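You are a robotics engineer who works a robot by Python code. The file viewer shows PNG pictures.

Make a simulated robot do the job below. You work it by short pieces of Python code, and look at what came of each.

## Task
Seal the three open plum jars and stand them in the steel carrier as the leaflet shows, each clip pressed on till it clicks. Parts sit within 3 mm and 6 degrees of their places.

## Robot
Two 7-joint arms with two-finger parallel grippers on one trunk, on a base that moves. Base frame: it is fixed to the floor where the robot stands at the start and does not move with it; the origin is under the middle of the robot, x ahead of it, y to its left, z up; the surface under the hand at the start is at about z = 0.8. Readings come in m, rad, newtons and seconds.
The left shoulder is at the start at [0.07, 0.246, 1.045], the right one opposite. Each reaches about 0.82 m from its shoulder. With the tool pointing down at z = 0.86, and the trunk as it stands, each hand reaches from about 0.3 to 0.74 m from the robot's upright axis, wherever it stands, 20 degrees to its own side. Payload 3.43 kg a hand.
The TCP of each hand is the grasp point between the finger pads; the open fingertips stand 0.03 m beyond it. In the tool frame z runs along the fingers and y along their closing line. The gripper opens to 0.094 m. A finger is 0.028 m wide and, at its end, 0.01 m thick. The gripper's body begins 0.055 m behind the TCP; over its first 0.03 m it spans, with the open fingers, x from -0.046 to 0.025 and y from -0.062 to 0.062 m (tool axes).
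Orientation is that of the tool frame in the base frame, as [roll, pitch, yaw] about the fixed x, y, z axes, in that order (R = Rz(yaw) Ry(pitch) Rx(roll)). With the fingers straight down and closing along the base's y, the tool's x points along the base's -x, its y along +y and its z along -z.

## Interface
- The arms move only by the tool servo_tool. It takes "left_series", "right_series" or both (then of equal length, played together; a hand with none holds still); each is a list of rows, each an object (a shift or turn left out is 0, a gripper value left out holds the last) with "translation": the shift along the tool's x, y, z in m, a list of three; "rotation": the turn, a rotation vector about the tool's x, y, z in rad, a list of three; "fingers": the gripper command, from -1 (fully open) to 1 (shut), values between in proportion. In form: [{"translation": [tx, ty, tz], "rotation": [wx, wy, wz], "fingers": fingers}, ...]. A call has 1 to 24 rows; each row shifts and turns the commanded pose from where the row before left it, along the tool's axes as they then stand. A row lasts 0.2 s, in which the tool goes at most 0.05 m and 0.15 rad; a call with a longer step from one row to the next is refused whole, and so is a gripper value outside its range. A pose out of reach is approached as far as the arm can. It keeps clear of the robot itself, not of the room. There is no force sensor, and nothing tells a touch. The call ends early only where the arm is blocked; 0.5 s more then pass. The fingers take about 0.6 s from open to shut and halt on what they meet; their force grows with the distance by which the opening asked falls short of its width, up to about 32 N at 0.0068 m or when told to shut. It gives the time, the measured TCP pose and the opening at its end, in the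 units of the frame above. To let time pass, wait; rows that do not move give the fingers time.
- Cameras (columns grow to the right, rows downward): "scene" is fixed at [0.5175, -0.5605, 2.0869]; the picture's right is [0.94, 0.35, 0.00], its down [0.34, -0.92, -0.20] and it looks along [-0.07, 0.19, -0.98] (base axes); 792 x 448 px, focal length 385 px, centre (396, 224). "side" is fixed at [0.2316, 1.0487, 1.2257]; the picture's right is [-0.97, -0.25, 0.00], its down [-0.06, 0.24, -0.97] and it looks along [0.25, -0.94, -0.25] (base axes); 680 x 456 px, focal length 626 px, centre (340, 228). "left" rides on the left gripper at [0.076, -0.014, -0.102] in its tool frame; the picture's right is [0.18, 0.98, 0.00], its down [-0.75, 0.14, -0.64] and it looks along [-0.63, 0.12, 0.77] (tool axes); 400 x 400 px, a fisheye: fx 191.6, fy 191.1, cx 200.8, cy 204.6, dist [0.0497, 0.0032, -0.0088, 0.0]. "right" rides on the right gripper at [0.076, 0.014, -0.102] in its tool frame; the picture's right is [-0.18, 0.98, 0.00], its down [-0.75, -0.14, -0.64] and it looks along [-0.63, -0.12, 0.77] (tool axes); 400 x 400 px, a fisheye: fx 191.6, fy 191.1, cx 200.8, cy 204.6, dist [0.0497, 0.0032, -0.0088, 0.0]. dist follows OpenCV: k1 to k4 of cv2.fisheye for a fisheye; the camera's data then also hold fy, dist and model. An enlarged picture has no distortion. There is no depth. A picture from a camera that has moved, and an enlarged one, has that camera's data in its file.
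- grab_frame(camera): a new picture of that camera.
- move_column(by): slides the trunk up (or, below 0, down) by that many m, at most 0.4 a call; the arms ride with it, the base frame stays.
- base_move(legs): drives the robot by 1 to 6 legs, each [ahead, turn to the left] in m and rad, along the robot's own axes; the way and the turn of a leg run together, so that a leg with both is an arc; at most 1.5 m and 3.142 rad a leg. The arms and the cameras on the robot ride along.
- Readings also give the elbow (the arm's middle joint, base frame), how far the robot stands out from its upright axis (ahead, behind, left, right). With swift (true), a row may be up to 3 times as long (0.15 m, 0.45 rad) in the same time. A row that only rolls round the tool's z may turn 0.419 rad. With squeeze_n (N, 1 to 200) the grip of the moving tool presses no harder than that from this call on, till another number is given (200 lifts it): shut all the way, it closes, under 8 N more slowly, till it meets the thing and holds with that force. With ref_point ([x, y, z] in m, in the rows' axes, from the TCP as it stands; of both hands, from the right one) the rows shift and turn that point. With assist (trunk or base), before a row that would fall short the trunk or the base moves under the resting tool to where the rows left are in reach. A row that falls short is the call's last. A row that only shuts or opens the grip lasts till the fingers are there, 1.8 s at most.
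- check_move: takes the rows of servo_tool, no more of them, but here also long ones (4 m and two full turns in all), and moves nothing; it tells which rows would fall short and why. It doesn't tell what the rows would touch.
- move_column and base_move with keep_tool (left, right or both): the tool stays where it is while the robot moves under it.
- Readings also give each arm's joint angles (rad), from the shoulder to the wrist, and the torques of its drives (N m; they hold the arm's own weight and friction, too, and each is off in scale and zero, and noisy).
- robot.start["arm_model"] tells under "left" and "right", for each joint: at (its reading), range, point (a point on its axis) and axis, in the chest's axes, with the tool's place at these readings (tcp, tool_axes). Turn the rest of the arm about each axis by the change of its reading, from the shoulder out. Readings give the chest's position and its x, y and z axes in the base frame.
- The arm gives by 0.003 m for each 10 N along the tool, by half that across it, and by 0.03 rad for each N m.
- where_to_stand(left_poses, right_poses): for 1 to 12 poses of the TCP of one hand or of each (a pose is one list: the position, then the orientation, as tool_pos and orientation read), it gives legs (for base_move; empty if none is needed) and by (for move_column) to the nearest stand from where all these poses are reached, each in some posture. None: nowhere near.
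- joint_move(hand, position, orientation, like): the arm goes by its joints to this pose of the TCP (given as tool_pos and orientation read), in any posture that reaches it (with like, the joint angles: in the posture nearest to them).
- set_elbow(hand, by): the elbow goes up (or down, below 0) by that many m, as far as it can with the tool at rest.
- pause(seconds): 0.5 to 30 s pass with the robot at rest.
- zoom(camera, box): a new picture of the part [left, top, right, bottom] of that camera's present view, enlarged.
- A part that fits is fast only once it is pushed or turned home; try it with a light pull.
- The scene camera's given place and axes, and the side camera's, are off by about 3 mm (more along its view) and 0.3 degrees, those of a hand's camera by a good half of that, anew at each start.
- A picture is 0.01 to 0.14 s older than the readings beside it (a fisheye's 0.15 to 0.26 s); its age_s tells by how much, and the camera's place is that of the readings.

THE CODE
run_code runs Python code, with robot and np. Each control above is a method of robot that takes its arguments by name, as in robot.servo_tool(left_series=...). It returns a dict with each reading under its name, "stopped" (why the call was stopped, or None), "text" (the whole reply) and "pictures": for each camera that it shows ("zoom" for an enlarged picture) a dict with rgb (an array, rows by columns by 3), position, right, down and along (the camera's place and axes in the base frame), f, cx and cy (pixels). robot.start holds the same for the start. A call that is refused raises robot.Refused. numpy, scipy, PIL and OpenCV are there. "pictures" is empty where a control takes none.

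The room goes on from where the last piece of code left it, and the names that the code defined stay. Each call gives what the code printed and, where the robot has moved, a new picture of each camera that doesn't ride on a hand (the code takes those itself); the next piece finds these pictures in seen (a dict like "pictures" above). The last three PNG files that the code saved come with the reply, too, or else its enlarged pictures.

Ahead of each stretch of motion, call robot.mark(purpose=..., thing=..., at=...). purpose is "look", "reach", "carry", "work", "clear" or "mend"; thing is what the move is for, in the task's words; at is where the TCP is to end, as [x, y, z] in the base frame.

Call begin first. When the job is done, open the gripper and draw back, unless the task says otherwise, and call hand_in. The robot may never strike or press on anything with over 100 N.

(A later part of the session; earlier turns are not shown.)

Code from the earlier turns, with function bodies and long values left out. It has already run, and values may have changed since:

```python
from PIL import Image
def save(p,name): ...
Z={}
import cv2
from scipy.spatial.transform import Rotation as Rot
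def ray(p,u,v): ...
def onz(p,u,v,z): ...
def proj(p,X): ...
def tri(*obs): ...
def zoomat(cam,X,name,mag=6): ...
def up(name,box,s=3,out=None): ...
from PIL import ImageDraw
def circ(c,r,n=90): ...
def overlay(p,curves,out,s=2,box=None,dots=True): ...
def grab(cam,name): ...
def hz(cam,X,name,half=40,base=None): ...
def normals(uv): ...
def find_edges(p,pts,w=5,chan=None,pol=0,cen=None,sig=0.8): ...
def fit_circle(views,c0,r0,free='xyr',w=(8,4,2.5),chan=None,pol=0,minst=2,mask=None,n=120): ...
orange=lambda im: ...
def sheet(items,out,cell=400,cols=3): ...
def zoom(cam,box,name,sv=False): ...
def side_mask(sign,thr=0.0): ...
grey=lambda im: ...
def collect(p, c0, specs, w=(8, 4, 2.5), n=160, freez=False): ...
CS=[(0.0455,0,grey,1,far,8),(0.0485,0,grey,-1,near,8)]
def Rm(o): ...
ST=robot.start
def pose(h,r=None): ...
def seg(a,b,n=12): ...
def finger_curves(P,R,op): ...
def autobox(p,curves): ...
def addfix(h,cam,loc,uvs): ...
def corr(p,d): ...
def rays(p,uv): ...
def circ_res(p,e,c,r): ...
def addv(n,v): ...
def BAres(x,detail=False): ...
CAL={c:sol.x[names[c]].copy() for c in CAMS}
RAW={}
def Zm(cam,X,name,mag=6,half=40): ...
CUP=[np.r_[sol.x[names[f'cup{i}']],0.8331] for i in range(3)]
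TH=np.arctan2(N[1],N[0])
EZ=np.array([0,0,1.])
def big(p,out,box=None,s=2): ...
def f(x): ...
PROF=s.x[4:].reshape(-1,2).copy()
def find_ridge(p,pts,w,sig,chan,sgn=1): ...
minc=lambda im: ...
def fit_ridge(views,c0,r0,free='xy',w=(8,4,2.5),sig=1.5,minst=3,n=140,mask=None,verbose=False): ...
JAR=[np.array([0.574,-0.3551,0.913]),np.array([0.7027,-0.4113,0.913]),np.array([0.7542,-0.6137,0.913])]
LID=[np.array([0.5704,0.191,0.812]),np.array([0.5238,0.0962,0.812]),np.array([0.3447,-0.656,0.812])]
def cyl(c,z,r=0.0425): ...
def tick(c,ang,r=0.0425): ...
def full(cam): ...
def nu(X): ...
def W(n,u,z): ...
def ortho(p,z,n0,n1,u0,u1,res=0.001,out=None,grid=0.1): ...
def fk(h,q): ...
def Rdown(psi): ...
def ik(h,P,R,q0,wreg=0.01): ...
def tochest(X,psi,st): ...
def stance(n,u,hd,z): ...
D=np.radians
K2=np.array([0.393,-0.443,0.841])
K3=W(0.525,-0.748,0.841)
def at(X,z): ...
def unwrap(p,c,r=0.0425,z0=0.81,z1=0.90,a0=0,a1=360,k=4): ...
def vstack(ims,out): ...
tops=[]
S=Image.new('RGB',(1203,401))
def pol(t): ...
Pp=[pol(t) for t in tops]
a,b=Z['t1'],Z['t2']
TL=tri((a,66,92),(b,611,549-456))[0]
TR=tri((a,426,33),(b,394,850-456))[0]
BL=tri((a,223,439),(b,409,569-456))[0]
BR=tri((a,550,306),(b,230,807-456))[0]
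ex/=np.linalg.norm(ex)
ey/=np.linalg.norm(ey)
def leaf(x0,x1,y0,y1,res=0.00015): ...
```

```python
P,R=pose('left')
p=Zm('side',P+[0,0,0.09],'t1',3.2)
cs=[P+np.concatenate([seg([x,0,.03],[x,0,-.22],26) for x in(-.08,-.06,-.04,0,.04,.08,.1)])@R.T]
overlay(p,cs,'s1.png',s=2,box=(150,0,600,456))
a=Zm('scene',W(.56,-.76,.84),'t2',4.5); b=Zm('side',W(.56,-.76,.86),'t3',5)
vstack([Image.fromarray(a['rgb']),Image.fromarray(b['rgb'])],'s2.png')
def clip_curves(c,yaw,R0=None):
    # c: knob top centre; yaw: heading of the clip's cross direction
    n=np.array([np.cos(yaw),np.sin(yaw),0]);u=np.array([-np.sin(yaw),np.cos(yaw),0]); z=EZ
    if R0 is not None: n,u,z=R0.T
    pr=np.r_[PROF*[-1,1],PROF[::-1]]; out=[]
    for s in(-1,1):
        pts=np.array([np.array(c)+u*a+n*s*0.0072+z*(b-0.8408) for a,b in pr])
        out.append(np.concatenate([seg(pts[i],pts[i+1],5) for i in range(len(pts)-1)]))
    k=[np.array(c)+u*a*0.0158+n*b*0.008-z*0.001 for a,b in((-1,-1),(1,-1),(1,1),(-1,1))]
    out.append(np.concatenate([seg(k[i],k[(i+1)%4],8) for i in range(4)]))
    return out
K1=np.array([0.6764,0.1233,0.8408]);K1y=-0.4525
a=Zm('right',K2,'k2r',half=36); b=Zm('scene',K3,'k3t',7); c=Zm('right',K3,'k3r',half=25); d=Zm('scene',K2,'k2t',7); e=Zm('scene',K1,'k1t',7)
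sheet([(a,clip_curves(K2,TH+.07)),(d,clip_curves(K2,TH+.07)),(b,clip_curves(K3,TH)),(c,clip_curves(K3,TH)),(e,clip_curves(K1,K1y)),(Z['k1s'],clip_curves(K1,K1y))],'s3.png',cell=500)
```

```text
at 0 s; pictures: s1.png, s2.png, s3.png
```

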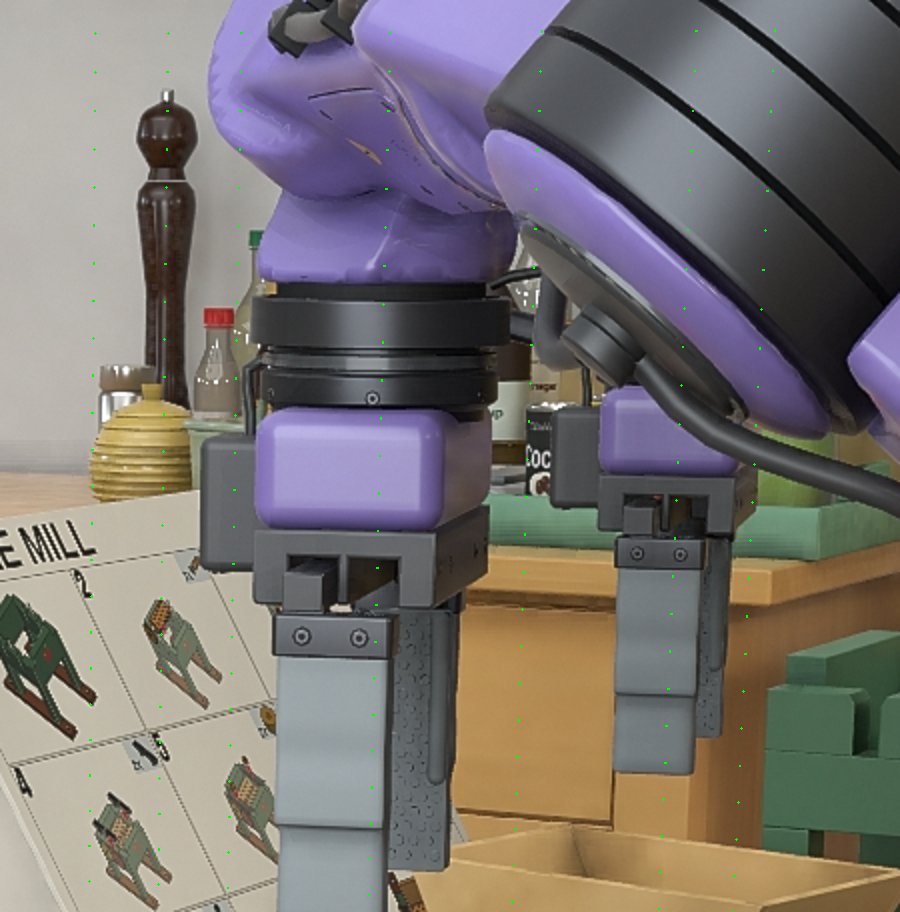

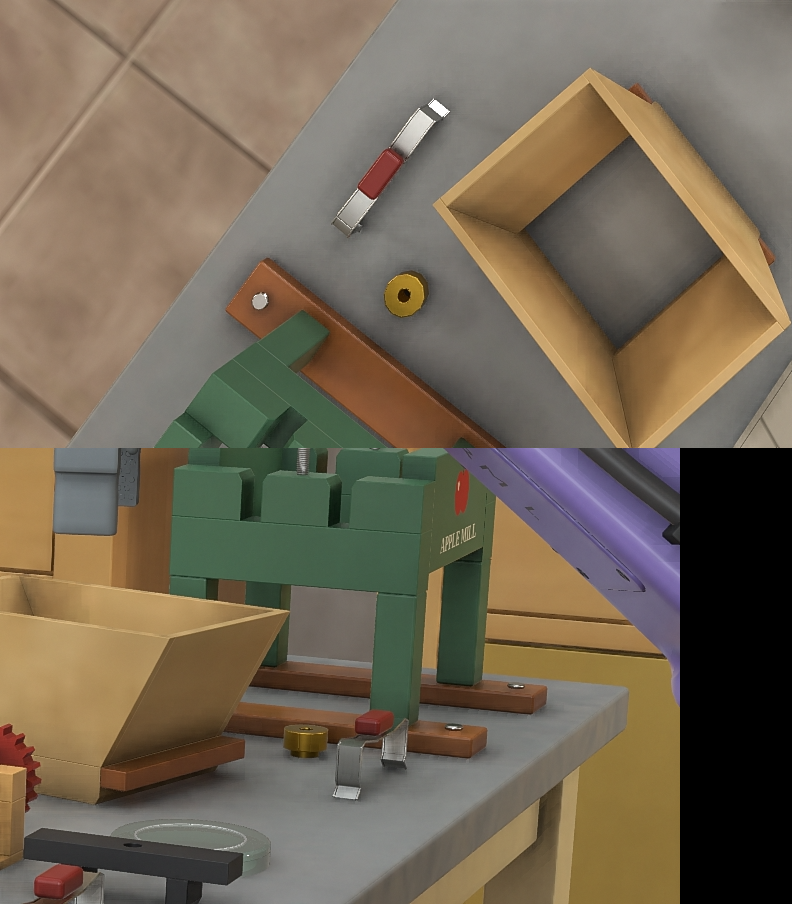

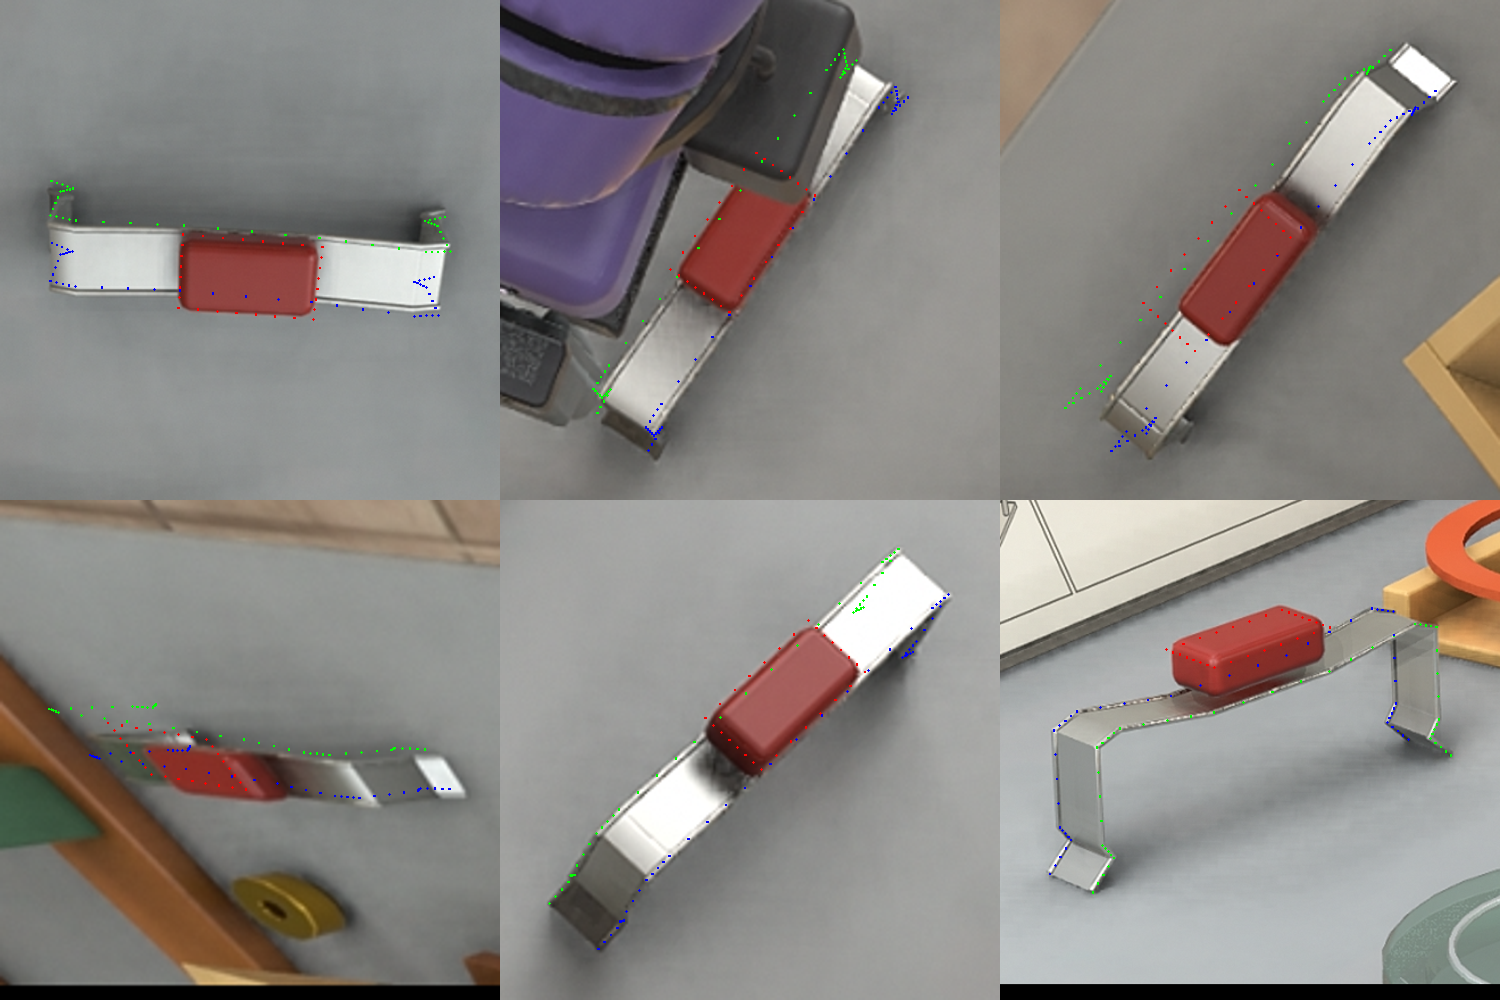

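```python
LAST=dict(ST)
def upd(r):
    global LAST
    LAST.update({k:v for k,v in r.items() if k!='pictures'}); 
    if r.get('stopped'): print('STOPPED:',r['stopped'])
    return r
def cur(h): return pose(h,LAST)
def yaw_of(R): return np.arctan2(-R[1,0],-R[0,0])
def wrap(a): return (a+np.pi)%(2*np.pi)-np.pi
CMD={}
def sync(h):
    P,R=cur(h); CMD[h]=(P.copy(),Rdown(yaw_of(R)))
def G(op): return float(np.clip(1-2*op/0.094,-1,1))
def samples(p0,y0,wps,acc=0.016,wmax=0.14,v0=0.004):
    """wps: dicts p, dyaw (total turn since start, optional), v, r (blend), g. Returns poses per row."""
    K=[np.r_[p0,0.]];V=[];Rr=[0];Gs=[]
    for w in wps:
        K.append(np.r_[w['p'],w.get('dy',K[-1][3])]);V.append(w.get('v',0.045));Rr.append(w.get('r',0.03));Gs.append(w.get('g'))
    K=np.array(K); n=len(K); Ls=[max(np.linalg.norm(K[i+1,:3]-K[i,:3]),abs(K[i+1,3]-K[i,3])*0.05,1e-6) for i in range(n-1)]
    pts=[K[0]];sid=[0]
    def lin(a,b,i):
        for t in np.linspace(0,1,60)[1:]: pts.append(a+(b-a)*t); sid.append(i)
    a=K[0]
    for i in range(1,n-1):
        f1=min(Rr[i]/Ls[i-1],0.5 if i>1 else 0.9);f2=min(Rr[i]/Ls[i],0.5 if i<n-2 else 0.9)
        b=K[i]+(K[i-1]-K[i])*f1;c=K[i]+(K[i+1]-K[i])*f2; lin(a,b,i-1)
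        for t in np.linspace(0,1,40)[1:]: pts.append((1-t)**2*b+2*t*(1-t)*K[i]+t*t*c); sid.append(i-1 if t<.5 else i)
        a=c
    lin(a,K[-1],n-2); pts=np.array(pts);sid=np.array(sid)
    d=np.diff(pts,axis=0); dp=np.linalg.norm(d[:,:3],axis=1); ds=np.maximum(np.maximum(dp,abs(d[:,3])*0.2),1e-9)
    vm=np.minimum(np.array(V)[sid[1:]]*ds/np.maximum(dp,1e-12),wmax*ds/np.maximum(abs(d[:,3]),1e-12))
    v=vm.copy(); v[0]=min(v[0],v0); v[-1]=min(v[-1],v0)
    for i in range(1,len(v)): v[i]=min(v[i],np.sqrt(v[i-1]**2+2*acc*ds[i]))
    for i in range(len(v)-2,-1,-1): v[i]=min(v[i],np.sqrt(v[i+1]**2+2*acc*ds[i]))
    T=np.r_[0,np.cumsum(ds/v)]
    return pts,T,sid,Gs
def mkrows(h,wps,m=None,**kw):
    P0,R0=CMD[h]; y0=yaw_of(R0); w2=[];dy=0
    for w in wps:
        w=dict(w)
        if 'yaw' in w: dy=dy+wrap(TH+D(w['yaw'])-y0-dy); w['dy']=dy
        elif 'dy' in w: dy=w['dy']
        w2.append(w)
    pts,T,sid,Gs=samples(P0,y0,w2,**kw); m=max(m or 0,int(np.ceil(T[-1]-1e-6)),1)
    ts=np.linspace(0,T[-1],m+1)[1:]; S=np.stack([np.interp(ts,T,pts[:,k]) for k in range(4)],1); si=sid[np.minimum(np.searchsorted(T,ts),len(sid)-1)]
    rows=[];P,R=P0,R0; poses=[]
    for s,i in zip(S,si):
        Rn=Rdown(y0+s[3]); row={'translation':(R.T@(s[:3]-P)).tolist(),'rotation':Rot.from_matrix(R.T@Rn).as_rotvec().tolist()}
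        gs=[g for g in Gs[:i+1] if g is not None]
        if gs: row['fingers']=gs[-1]
        rows.append(row);P,R=s[:3],Rn; poses.append((P,R))
    return rows,poses
def report(h):
    P,R=cur(h); Pc,Rc=CMD[h]
    print(h,'nu',nu(P),'yaw',round(np.degrees(wrap(yaw_of(R)-TH)),2),'err mm',(nu(P-Pc)*1e3).round(1),'rot',Rot.from_matrix(R@Rc.T).as_rotvec().round(4),'open',LAST[h+'_opening'],'q',np.round(LAST[h+'_joint angles'],2),'t',LAST['time_s'])
def go(check=False,tail=None,opts={},**hands):
    kw={k:hands.pop(k) for k in('acc','wmax','v0') if k in hands}
    pl={h:mkrows(h,w,**kw) for h,w in hands.items()}; m=max(len(v[0]) for v in pl.values())
    pl={h:mkrows(h,w,m,**kw) for h,w in hands.items()}
    for h,t in (tail or {}).items():
        pl[h][0].extend(t); pl[h][1].extend([pl[h][1][-1]]*len(t))
    m=max(len(v[0]) for v in pl.values())
    for h in pl:
        while len(pl[h][0])<m: pl[h][0].append({}); pl[h][1].append(pl[h][1][-1])
    if check:
        print(m,'rows'); print(robot.check_move(**{h+'_series':v[0][:24] for h,v in pl.items()})['text']); return
    assert m<=24,m
    r=upd(robot.servo_tool(**{h+'_series':v[0] for h,v in pl.items()},**opts))
    for h in pl: CMD[h]=pl[h][1][-1]; report(h)
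    return r
def mark(purpose,thing,X): robot.mark(purpose=purpose,thing=thing,at=[float(a) for a in X])
mark('reach','far plum jar',at(JAR[2],0.914))
r=upd(robot.base_move(legs=[[0,-0.567],[0.257,0.227]])); print(r['text'])
for h in('left','right'): sync(h); report(h)
```

```text
time_s: 3.8
left_tool_pos: [0.616, -0.2947, 1.0581]
left_orientation: [3.141, 0.001, 2.798]
left_opening: 0.0941
left_joint angles: [2.295, 0.178, 1.347, 1.501, 1.672, 1.902, -2.513]
left_joint torques: [12.03, 4.41, 6.01, -5.59, 0.07, 0.09, -0.02]
left_elbow: [0.5975, 0.041, 1.232]
right_tool_pos: [0.4402, -0.6638, 1.0455]
right_orientation: [-3.141, -0.002, 2.795]
right_opening: 0.0939
right_joint angles: [2.96, -0.138, -0.703, 1.885, 0.649, -1.44, -0.356]
right_joint torques: [9.02, -4.31, -2.68, -6.76, 0.09, -0.09, 0.17]
right_elbow: [0.2883, -0.3746, 1.3262]
trunk travel left (down, up): [-0.625, 0.215]
robot x, y, heading: [0.2317, -0.1124, -0.347]
stands out: [0.482, 0.272, 0.335, 0.508]
chest position: [0.2341, -0.1145, 1.0449]
chest axes: [[0.9406, -0.3394, -0.0013], [0.3394, 0.9406, 0.0], [0.0013, -0.0004, 1.0]]
left nu [ 0.6789 -0.0733  1.0581] yaw -0.28 err mm [0. 0. 0.] rot [ 0.0002 -0.0011  0.    ] open 0.0941 q [ 2.3   0.18  1.35  1.5   1.67  1.9  -2.51] t 3.8
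right nu [ 0.6358 -0.4798  1.0455] yaw -0.45 err mm [0. 0. 0.] rot [0.0001 0.0021 0.    ] open 0.0939 q [ 2.96 -0.14 -0.7   1.88  0.65 -1.44 -0.36] t 3.8
at 4 s; pictures: scene, side
```

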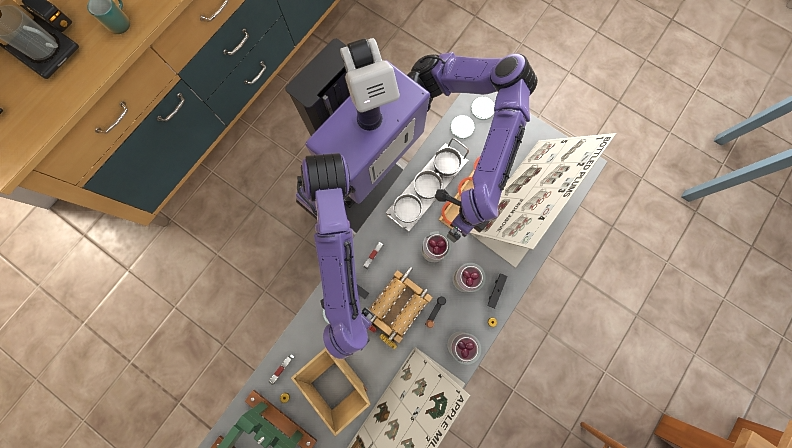

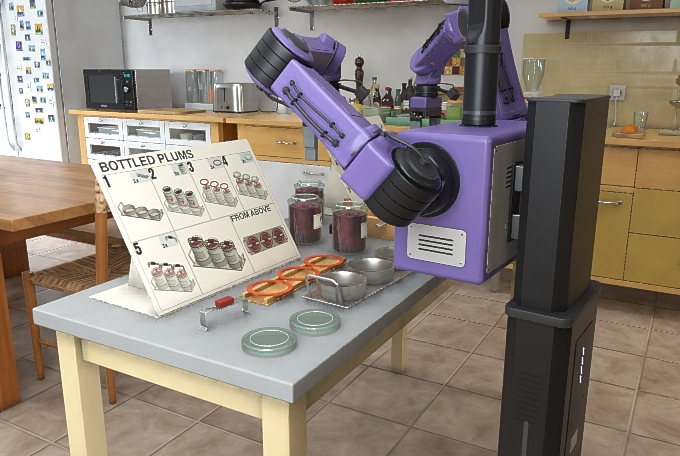

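```python
def mount(h,p,r):
    P,R=pose(h,r); return R.T@(p['position']-P),R.T@np.stack([p['right'],p['down'],p['along']],1)
for h,n0 in(('left','L0'),('right','R0')):
    p=robot.grab_frame(camera=h)['pictures'][h]
    a=mount(h,Z[n0],ST);b=mount(h,p,LAST); print(h,a[0],b[0],Rot.from_matrix(a[1].T@b[1]).as_rotvec())
p=Zm('left',JAR[0],'t1',half=55); print(fit_ridge([p],JAR[0],0.0323,'xy'),JAR[0])
q=Zm('right',LID[2],'t2',half=45); print(fit_ridge([q],LID[2],0.0299,'xy'),LID[2])
p3=Zm('left',CUP[2],'t3',half=45); print(collect(p3,CUP[2],CS)[0],CUP[2])
sheet([(p,[circ(JAR[0],.0323)]),(q,[circ(LID[2],.0299)]),(p3,[circ(CUP[2],.0454)])],'s1.png')
J3h=at(JAR[2],0.965)
wr=[dict(p=W(0.80,-0.335,1.03),yaw=-60,r=0.08),dict(p=W(0.90,-0.328,1.0),yaw=-86,r=0.03),dict(p=J3h,yaw=-90)]
wl=[dict(p=W(0.725,0.27,1.06),yaw=45)]
go(check=True,right=wr,left=wl)
```

```text
left [ 0.0765 -0.0132 -0.1003] [ 0.0748 -0.0138 -0.1043] [0.0046 0.0014 0.0014]
right [ 0.0786  0.0139 -0.1004] [ 0.0754  0.0149 -0.102 ] [-0.0008  0.0015  0.0004]
(array([ 0.5756, -0.3554,  0.913 ,  0.0323]), 0.5, 140) [ 0.574  -0.3551  0.913 ]
(array([ 0.3489, -0.6569,  0.812 ,  0.0299]), 0.24, 140) [ 0.3447 -0.656   0.812 ]
[ 0.4452 -0.2556  0.8331] [ 0.4445 -0.2562  0.8331]
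14 rows
every row is in reach
at 4 s; pictures: scene, side, s1.png
```

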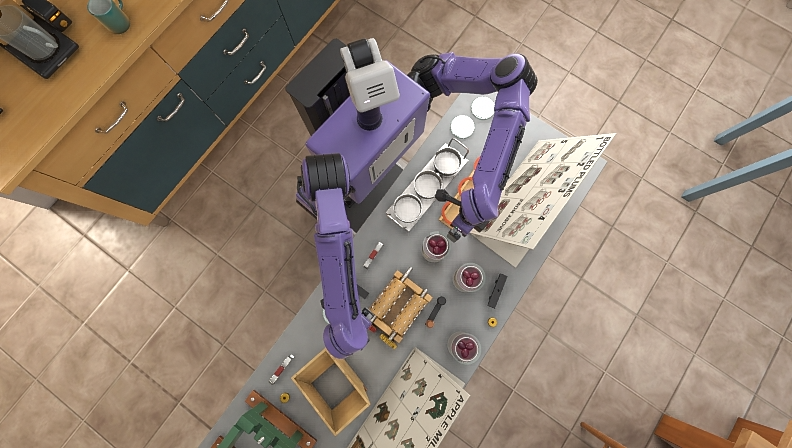

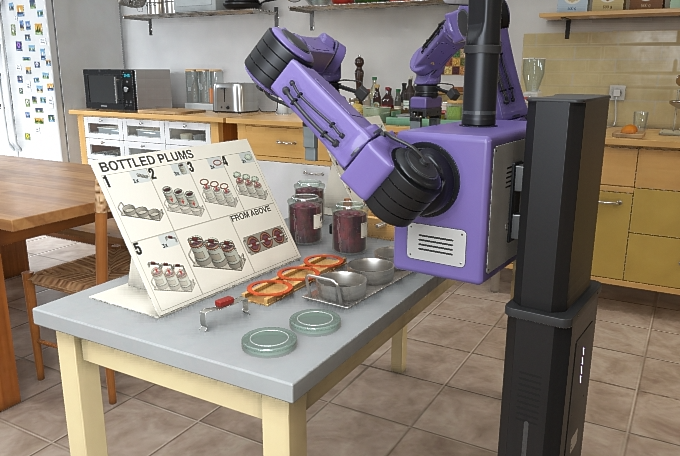

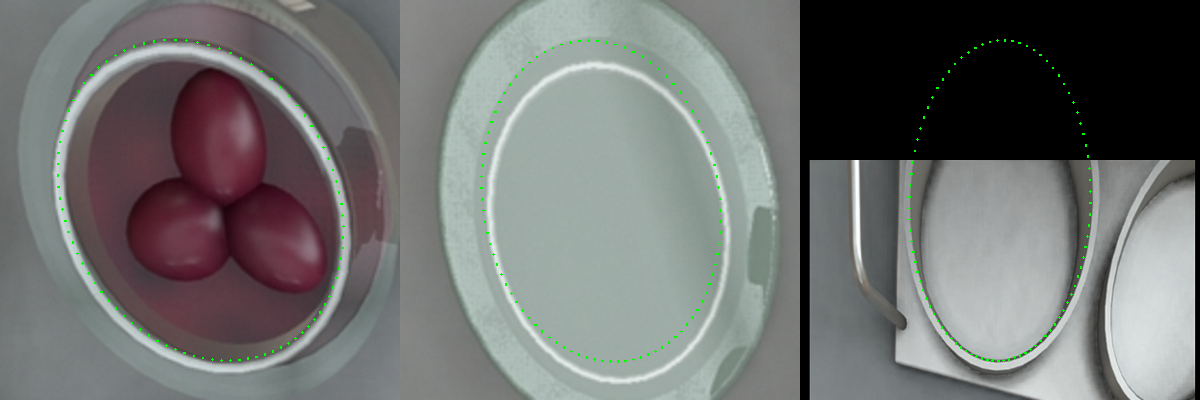

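```python
MOUNT={h:mount(h,corr(Z[n0],CAL[h]),ST) for h,n0 in(('left','L0'),('right','R0'))}
for h in MOUNT: print(h,MOUNT[h][0],MOUNT[h][1].T)
def place(p,h,PR=None):
    P,R=PR or cur(h); q=dict(p); t,A=MOUNT[h]; q['position']=P+R@t; q['right'],q['down'],q['along']=(R@A).T; return q
FISH={k:Z['L0'][k] for k in('f','cx','cy','fy','dist','model')}
_Zm=Zm
HV={}
def Zm(cam,X,name,mag=6,half=40,PR=None):
    if cam in('scene','side'): return _Zm(cam,X,name,mag)
    u,v=proj(place(FISH,cam,PR),np.array(X))[0]
    u=np.clip(u,half,400-half);v=np.clip(v,half,400-half)
    p=robot.zoom(camera=cam,box=[float(u-half),float(v-half),float(u+half),float(v+half)])['pictures']['zoom']
    RAW[name]=(cam,p); Z[name]=place(p,cam,PR); HV[name]=(cam,p,PR or cur(cam)); return Z[name]
p=Zm('left',JAR[0],'v1',half=55); print(fit_ridge([p],JAR[0],0.0323,'xy'),fit_ridge([p],JAR[0],0.0323,'xyz'),JAR[0])
q=Zm('right',LID[2],'v2',half=45); print(fit_ridge([q],LID[2],0.0299,'xy'),fit_ridge([q],LID[2],0.0299,'xyz'),LID[2])
mark('reach','far plum jar',at(JAR[2],0.914))
r=go(right=wr,left=wl)
p=Zm('right',JAR[2],'v3',half=62); x=fit_ridge([p],JAR[2],0.0323,'xy',sig=2); print(x,fit_ridge([p],JAR[2],0.0323,'xyz',sig=2),JAR[2])
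sheet([(p,[circ(x[0][:3],.0323),circ(x[0][:3]-[0,0,.008],.044)],(0,0,400,400)),(place(robot.grab_frame(camera='right')['pictures']['right'],'right'),[circ(x[0][:3],.0323)],(0,0,400,400))],'s1.png',cell=700)
```

```text
left [ 0.0753 -0.0124 -0.1007] [[ 0.1842  0.9829  0.0011]
 [-0.7519  0.1416 -0.644 ]
 [-0.6332  0.1177  0.765 ]]
right [ 0.0764  0.0134 -0.1018] [[-0.1838  0.9829  0.0023]
 [-0.7525 -0.1392 -0.6438]
 [-0.6325 -0.12    0.7652]]
(array([ 0.575 , -0.3539,  0.913 ,  0.0323]), 0.48, 140) (array([ 0.5751, -0.3543,  0.9116,  0.0323]), 0.02, 140) [ 0.574  -0.3551  0.913 ]
(array([ 0.3453, -0.6568,  0.812 ,  0.0299]), 0.03, 140) (array([ 0.3452, -0.6569,  0.8115,  0.0299]), 0.01, 140) [ 0.3447 -0.656   0.812 ]
right nu [ 0.9127 -0.3275  0.964 ] yaw -90.12 err mm [-2.6  0.7 -1. ] rot [ 0.0001 -0.0028 -0.0021] open 0.0939 q [ 2.13 -0.11 -0.46  0.78  0.97 -1.71  1.85] t 7.2
left nu [0.7257 0.2704 1.0594] yaw 44.71 err mm [ 0.7  0.4 -0.6] rot [-0.0045  0.0012 -0.0051] open 0.0941 q [ 2.57  0.98  0.92  1.74  1.37  2.12 -2.47] t 7.2
(array([ 0.754 , -0.6118,  0.913 ,  0.0323]), 0.27, 136) (array([ 0.7538, -0.6123,  0.9122,  0.0323]), 0.3, 139) [ 0.7542 -0.6137  0.913 ]
at 7 s; pictures: scene, side, s1.png
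```

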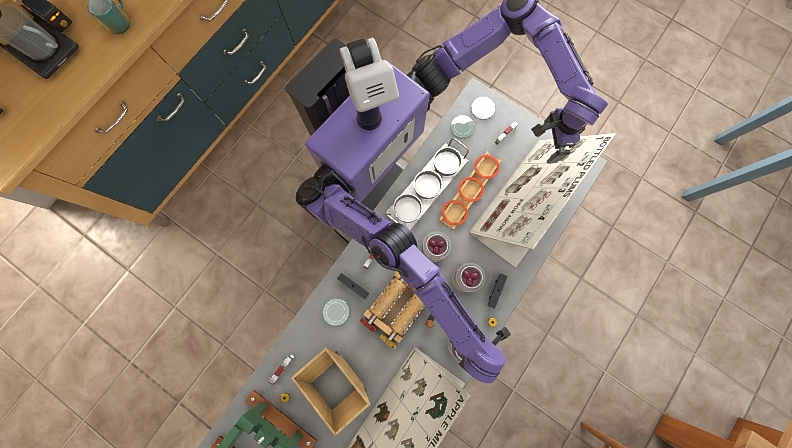

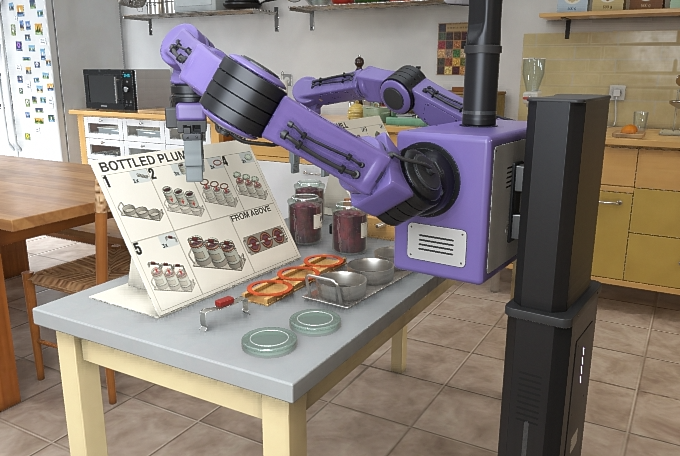

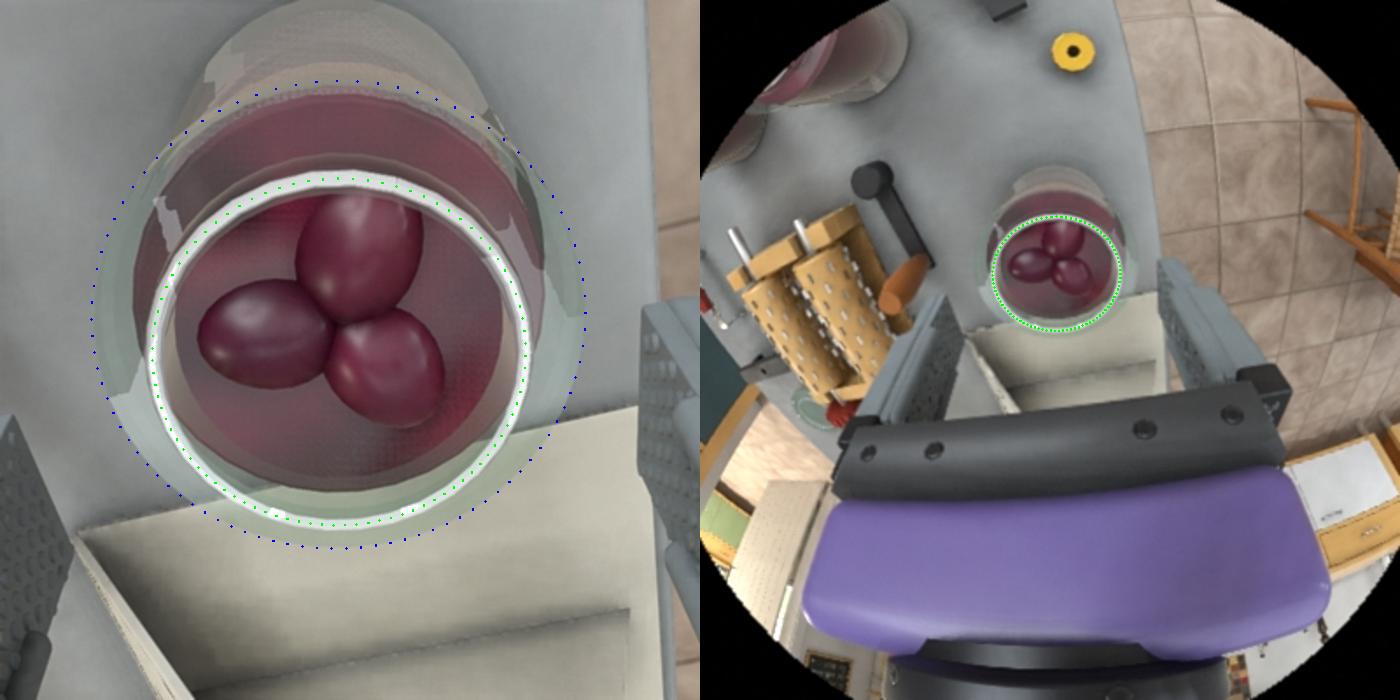

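```python
def intool(h,X):
    P,R=cur(h); return R.T@(np.array(X)-P)
def grip(h,g,sq=None):
    kw={'squeeze_n':sq} if sq else {}
    r=upd(robot.servo_tool(**{h+'_series':[{'fingers':g}]},**kw)); report(h); return r
sync('right'); c=np.array([0.7539,-0.6122,0])
r=go(right=[dict(p=at(c,0.945),yaw=-90,v=0.02,r=0.01),dict(p=at(c,0.914),v=0.015)],acc=0.008)
p=Zm('right',at(c,0.913),'v4',half=85); x=fit_ridge([p],at(c,0.9125),0.0323,'xyz',sig=2); print(x,intool('right',x[0][:3]))
sheet([(p,[circ(x[0][:3],.0323),circ(x[0][:3]-[0,0,.008],.044)],(0,0,400,400))],'s1.png',cell=700)
if np.abs(intool('right',x[0][:3])[:2]).max()<0.0025: grip('right',1,200)
print(LAST['right_joint torques'])
```

```text
right nu [ 0.9156 -0.3274  0.916 ] yaw -90.0 err mm [ 1.1 -0.5  2. ] rot [-0.0018 -0.0021 -0.0001] open 0.0939 q [ 2.07 -0.13 -0.46  0.83  0.94 -1.58  1.78] t 8.8
(array([ 0.7535, -0.6134,  0.9129,  0.0323]), 0.27, 132) [-0.0008 -0.0011  0.0031]
right nu [ 0.9156 -0.3276  0.916 ] yaw -90.0 err mm [ 1.1 -0.7  2. ] rot [-0.0006 -0.0047 -0.0001] open 0.0877 q [ 2.07 -0.12 -0.46  0.82  0.94 -1.58  1.78] t 9.6
[20.44, -1.53, -3.37, -5.99, 0.2, 0.18, 0.07]
at 10 s; pictures: scene, side, s1.png
```

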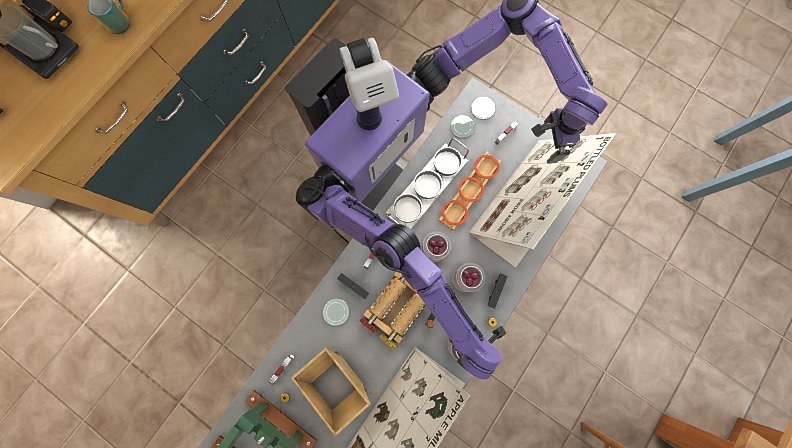

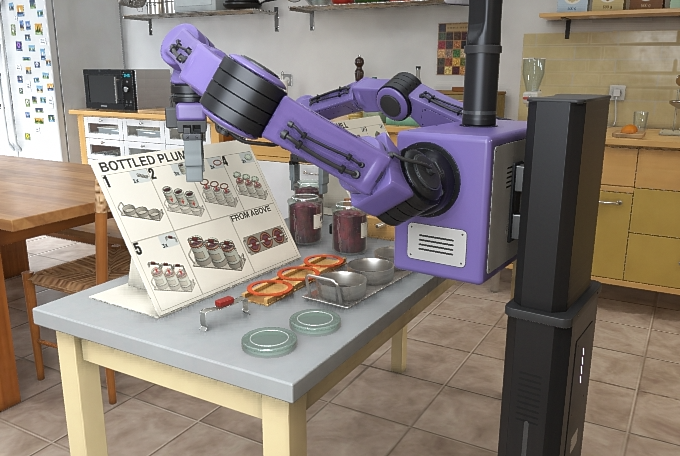

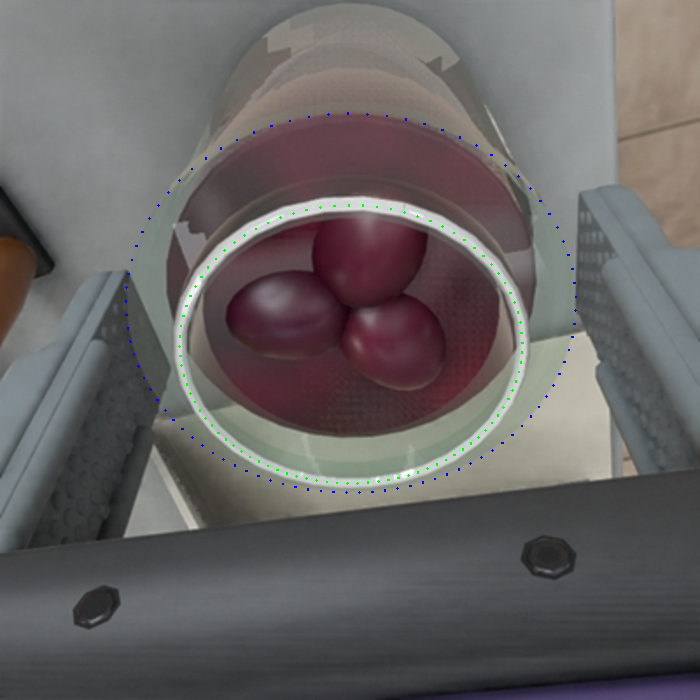

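```python
def jar_in_hand(h,name,z0=0.002):
    P,R=cur(h); X=P+R@[0,0,z0]
    p=Zm(h,X,name,half=85); x=fit_ridge([p],X,0.0323,'xyz',sig=2,w=(12,6,3)); print('jar rim in tool',intool(h,x[0][:3])*1e3,x[1:]); return x[0][:3],p
x,p=jar_in_hand('right','v5',0.003)
mark('carry','far plum jar',at(CUP[0],0.92))
sync('right')
w=[dict(p=at(JAR[2],0.99),yaw=-90,v=0.025,r=0.04),dict(p=W(0.82,-0.315,1.065),yaw=-45,v=0.035)]
go(check=True,right=w,acc=0.008)
r=go(right=w,acc=0.008); print(LAST['right_joint torques'])
x,p=jar_in_hand('right','v6',0.003)
q=Zm('side',x-[0,0,0.05],'t1',5)
sheet([(p,[circ(x,.0323),circ(x-[0,0,.008],.044)],(0,0,400,400)),(q,[circ(x,.0323),circ(x-[0,0,0.113],.039)])],'s1.png',cell=700)
```

```text
jar rim in tool [-0.3118  0.0467  1.8076] (0.24, 140)
11 rows
every row is in reach
right nu [ 0.8212 -0.3149  1.0654] yaw -44.86 err mm [1.2 0.1 0.4] rot [ 0.0043 -0.0019  0.0025] open 0.0877 q [ 2.6  -0.2  -0.36  1.26  0.88 -1.71  1.02] t 13.0
[19.59, -1.04, -4.15, -8.48, 0.15, -0.02, 0.15]
jar rim in tool [-0.2246  0.2179  1.8089] (0.26, 139)
at 13 s; pictures: scene, side, s1.png
```

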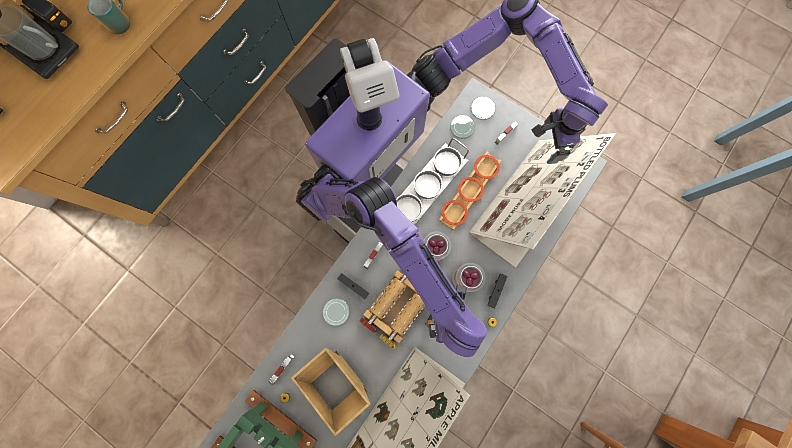

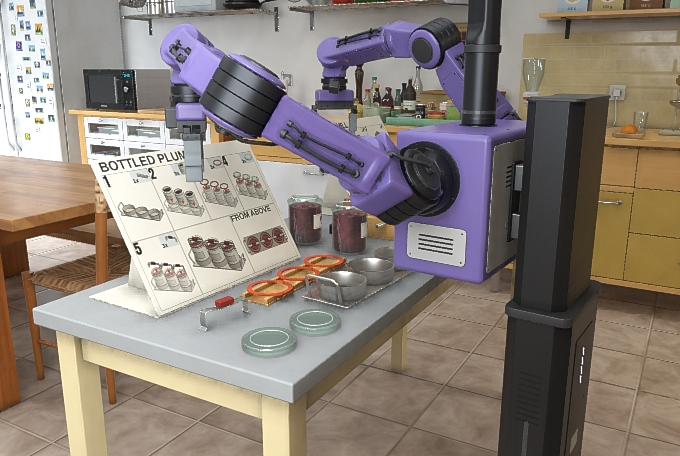

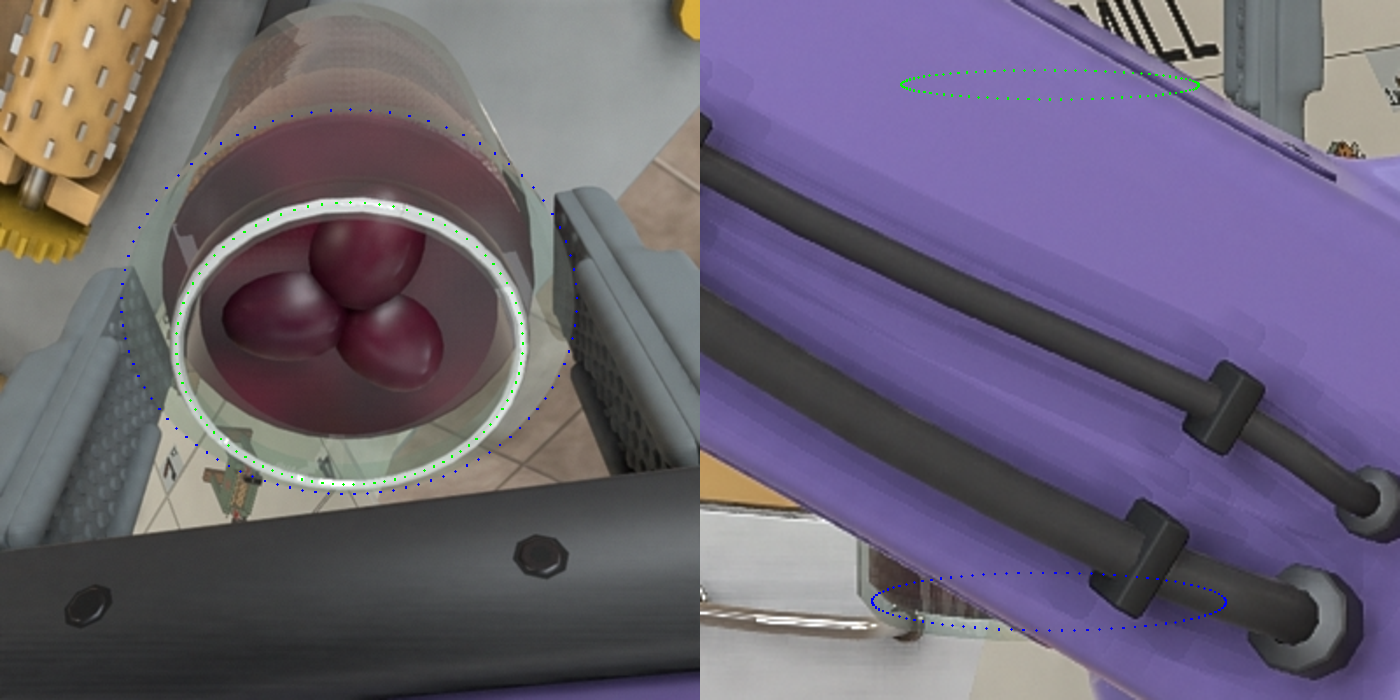

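```python
r=upd(robot.base_move(legs=[[-0.14,0.262]]))
for h in('left','right'): sync(h); report(h)
print(nu(np.array(LAST['chest position'])),np.degrees(LAST['robot x, y, heading'][2]-TH))
x,p=jar_in_hand('right','v7',0.002)
q=Zm('side',x-[0,0,0.05],'t1',5)
sheet([(p,[circ(x,.0323),circ(x-[0,0,.008],.044)],(0,0,400,400)),(q,[circ(x,.0323),circ(x-[0,0,0.113],.039)])],'s1.png',cell=700)
```

```text
left nu [0.495  0.3629 1.0589] yaw 59.66 err mm [0. 0. 0.] rot [-0.0002  0.0011 -0.    ] open 0.0941 q [ 2.57  0.98  0.92  1.74  1.37  2.12 -2.47] t 15.0
right nu [ 0.7381 -0.1775  1.0637] yaw -30.07 err mm [0. 0. 0.] rot [ 0.0041  0.0014 -0.    ] open 0.0877 q [ 2.6  -0.2  -0.36  1.26  0.88 -1.71  1.02] t 15.0
[ 0.119  -0.0492  1.0458] 14.135640540659026
jar rim in tool [-0.3295  0.2387  1.901 ] (0.27, 139)
at 15 s; pictures: scene, side, s1.png
```

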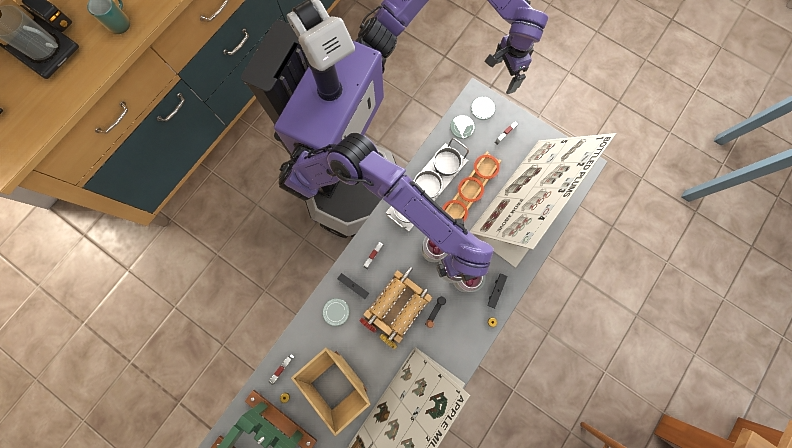

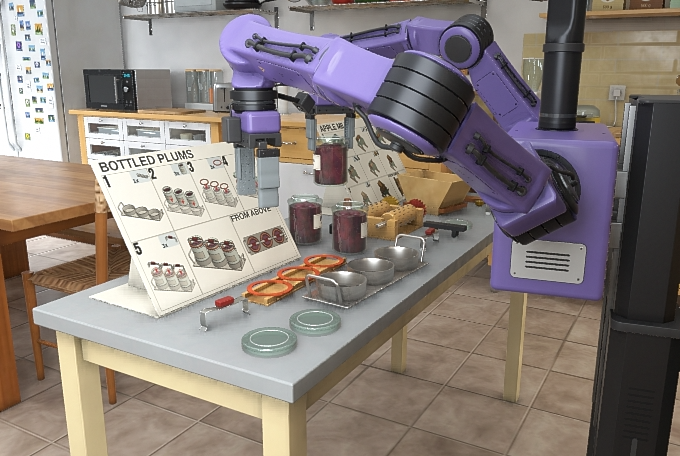

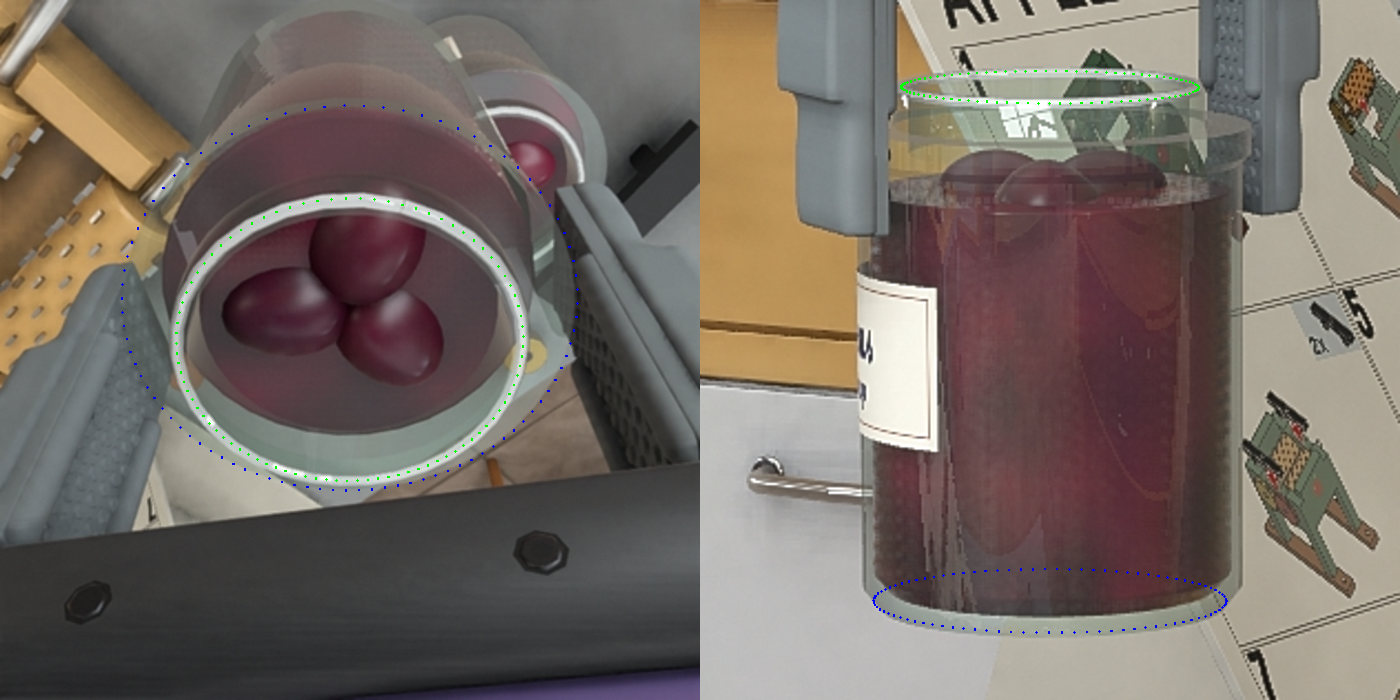

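```python
unwrap(Z['t1'],x,z0=x[2]-0.083,z1=x[2]-0.028,a0=20,a1=220,k=6).save('s1.png')
w=[dict(p=W(0.56,-0.02,1.06),dy=D(105),v=0.03,r=0.06),dict(p=at(CUP[0],1.0),dy=D(143),v=0.025,r=0.03),dict(p=at(CUP[0],0.962),dy=D(146),v=0.015)]
go(check=True,right=w,acc=0.012,wmax=0.145)
```

```text
24 rows
every row is in reach
at 15 s; pictures: scene, side, s1.png
```

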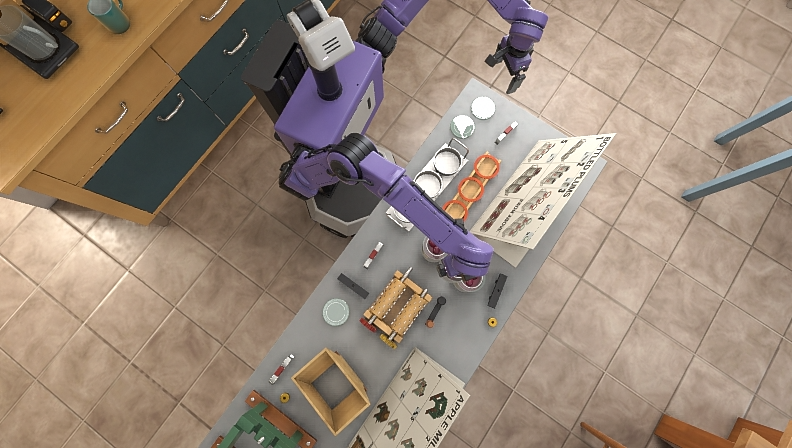

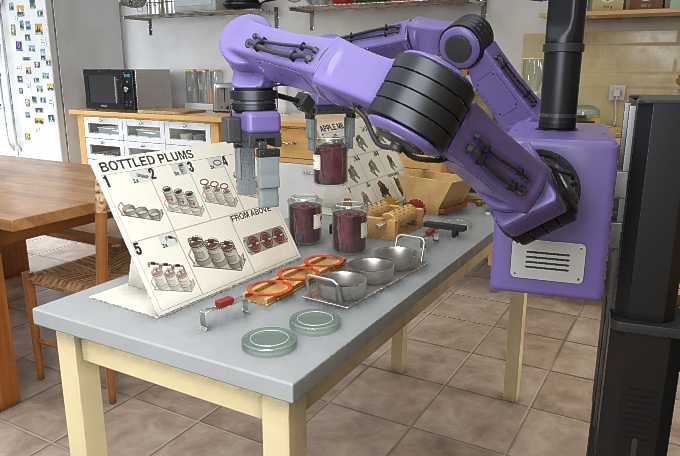

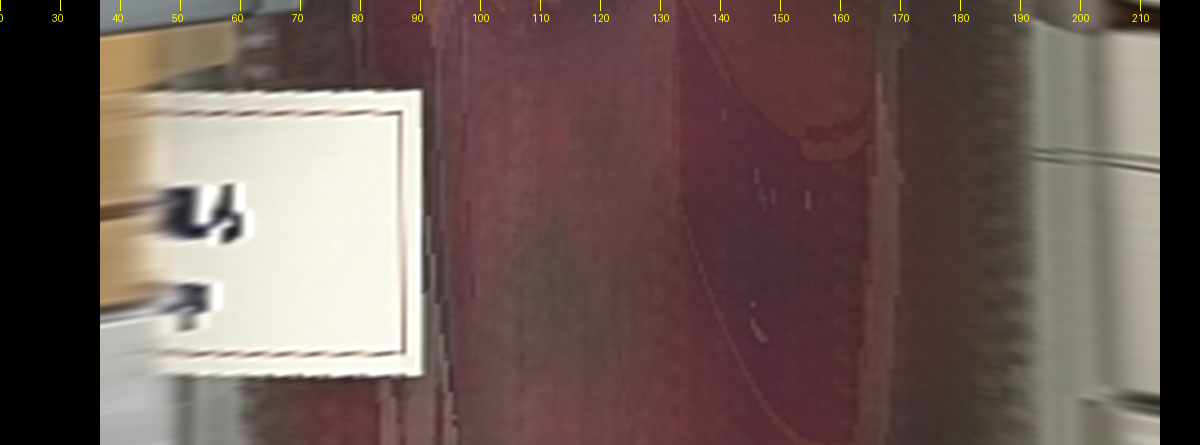

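```python
w=[dict(p=W(0.56,-0.02,1.06),dy=D(105),v=0.03,r=0.06),dict(p=at(CUP[0],1.0),dy=D(143),v=0.025,r=0.03),dict(p=at(CUP[0],0.962),dy=D(145.5),v=0.015)]
r=go(right=w,acc=0.012,wmax=0.145)
x,p=jar_in_hand('right','v8',0.002); print('jar-cup',nu(x-CUP[0])*1e3)
q=Zm('side',x-[0,0,0.07],'t1',5)
p2=Zm('right',CUP[1],'v9',half=60); c2=collect(p2,CUP[1],CS); print('cup2 seen',nu(c2[0]-CUP[1])*1e3,c2[2])
sheet([(p,[circ(x,.0323),circ(CUP[0],.0454)],(0,0,400,400)),(q,[circ(x,.0323),circ(x-[0,0,0.108],.042),circ(CUP[0],.0454)]),(p2,[circ(CUP[1],.0454),circ(CUP[0],.0485)],(0,0,400,400))],'s1.png',cell=600)
```

```text
right nu [0.503  0.1215 0.9647] yaw 115.53 err mm [-1.4 -0.4  2.7] rot [0.0098 0.0026 0.0017] open 0.0877 q [ 2.52 -0.07  0.93  1.6  -0.11 -1.34 -0.32] t 20.2
jar rim in tool [-0.7968  0.1183  1.6504] (0.27, 126)
jar-cup [ -1.8179   0.2494 129.9578]
cup2 seen [-0.0968 -0.5913  0.    ] 0.26979164703108366
at 20 s; pictures: scene, side, s1.png
```

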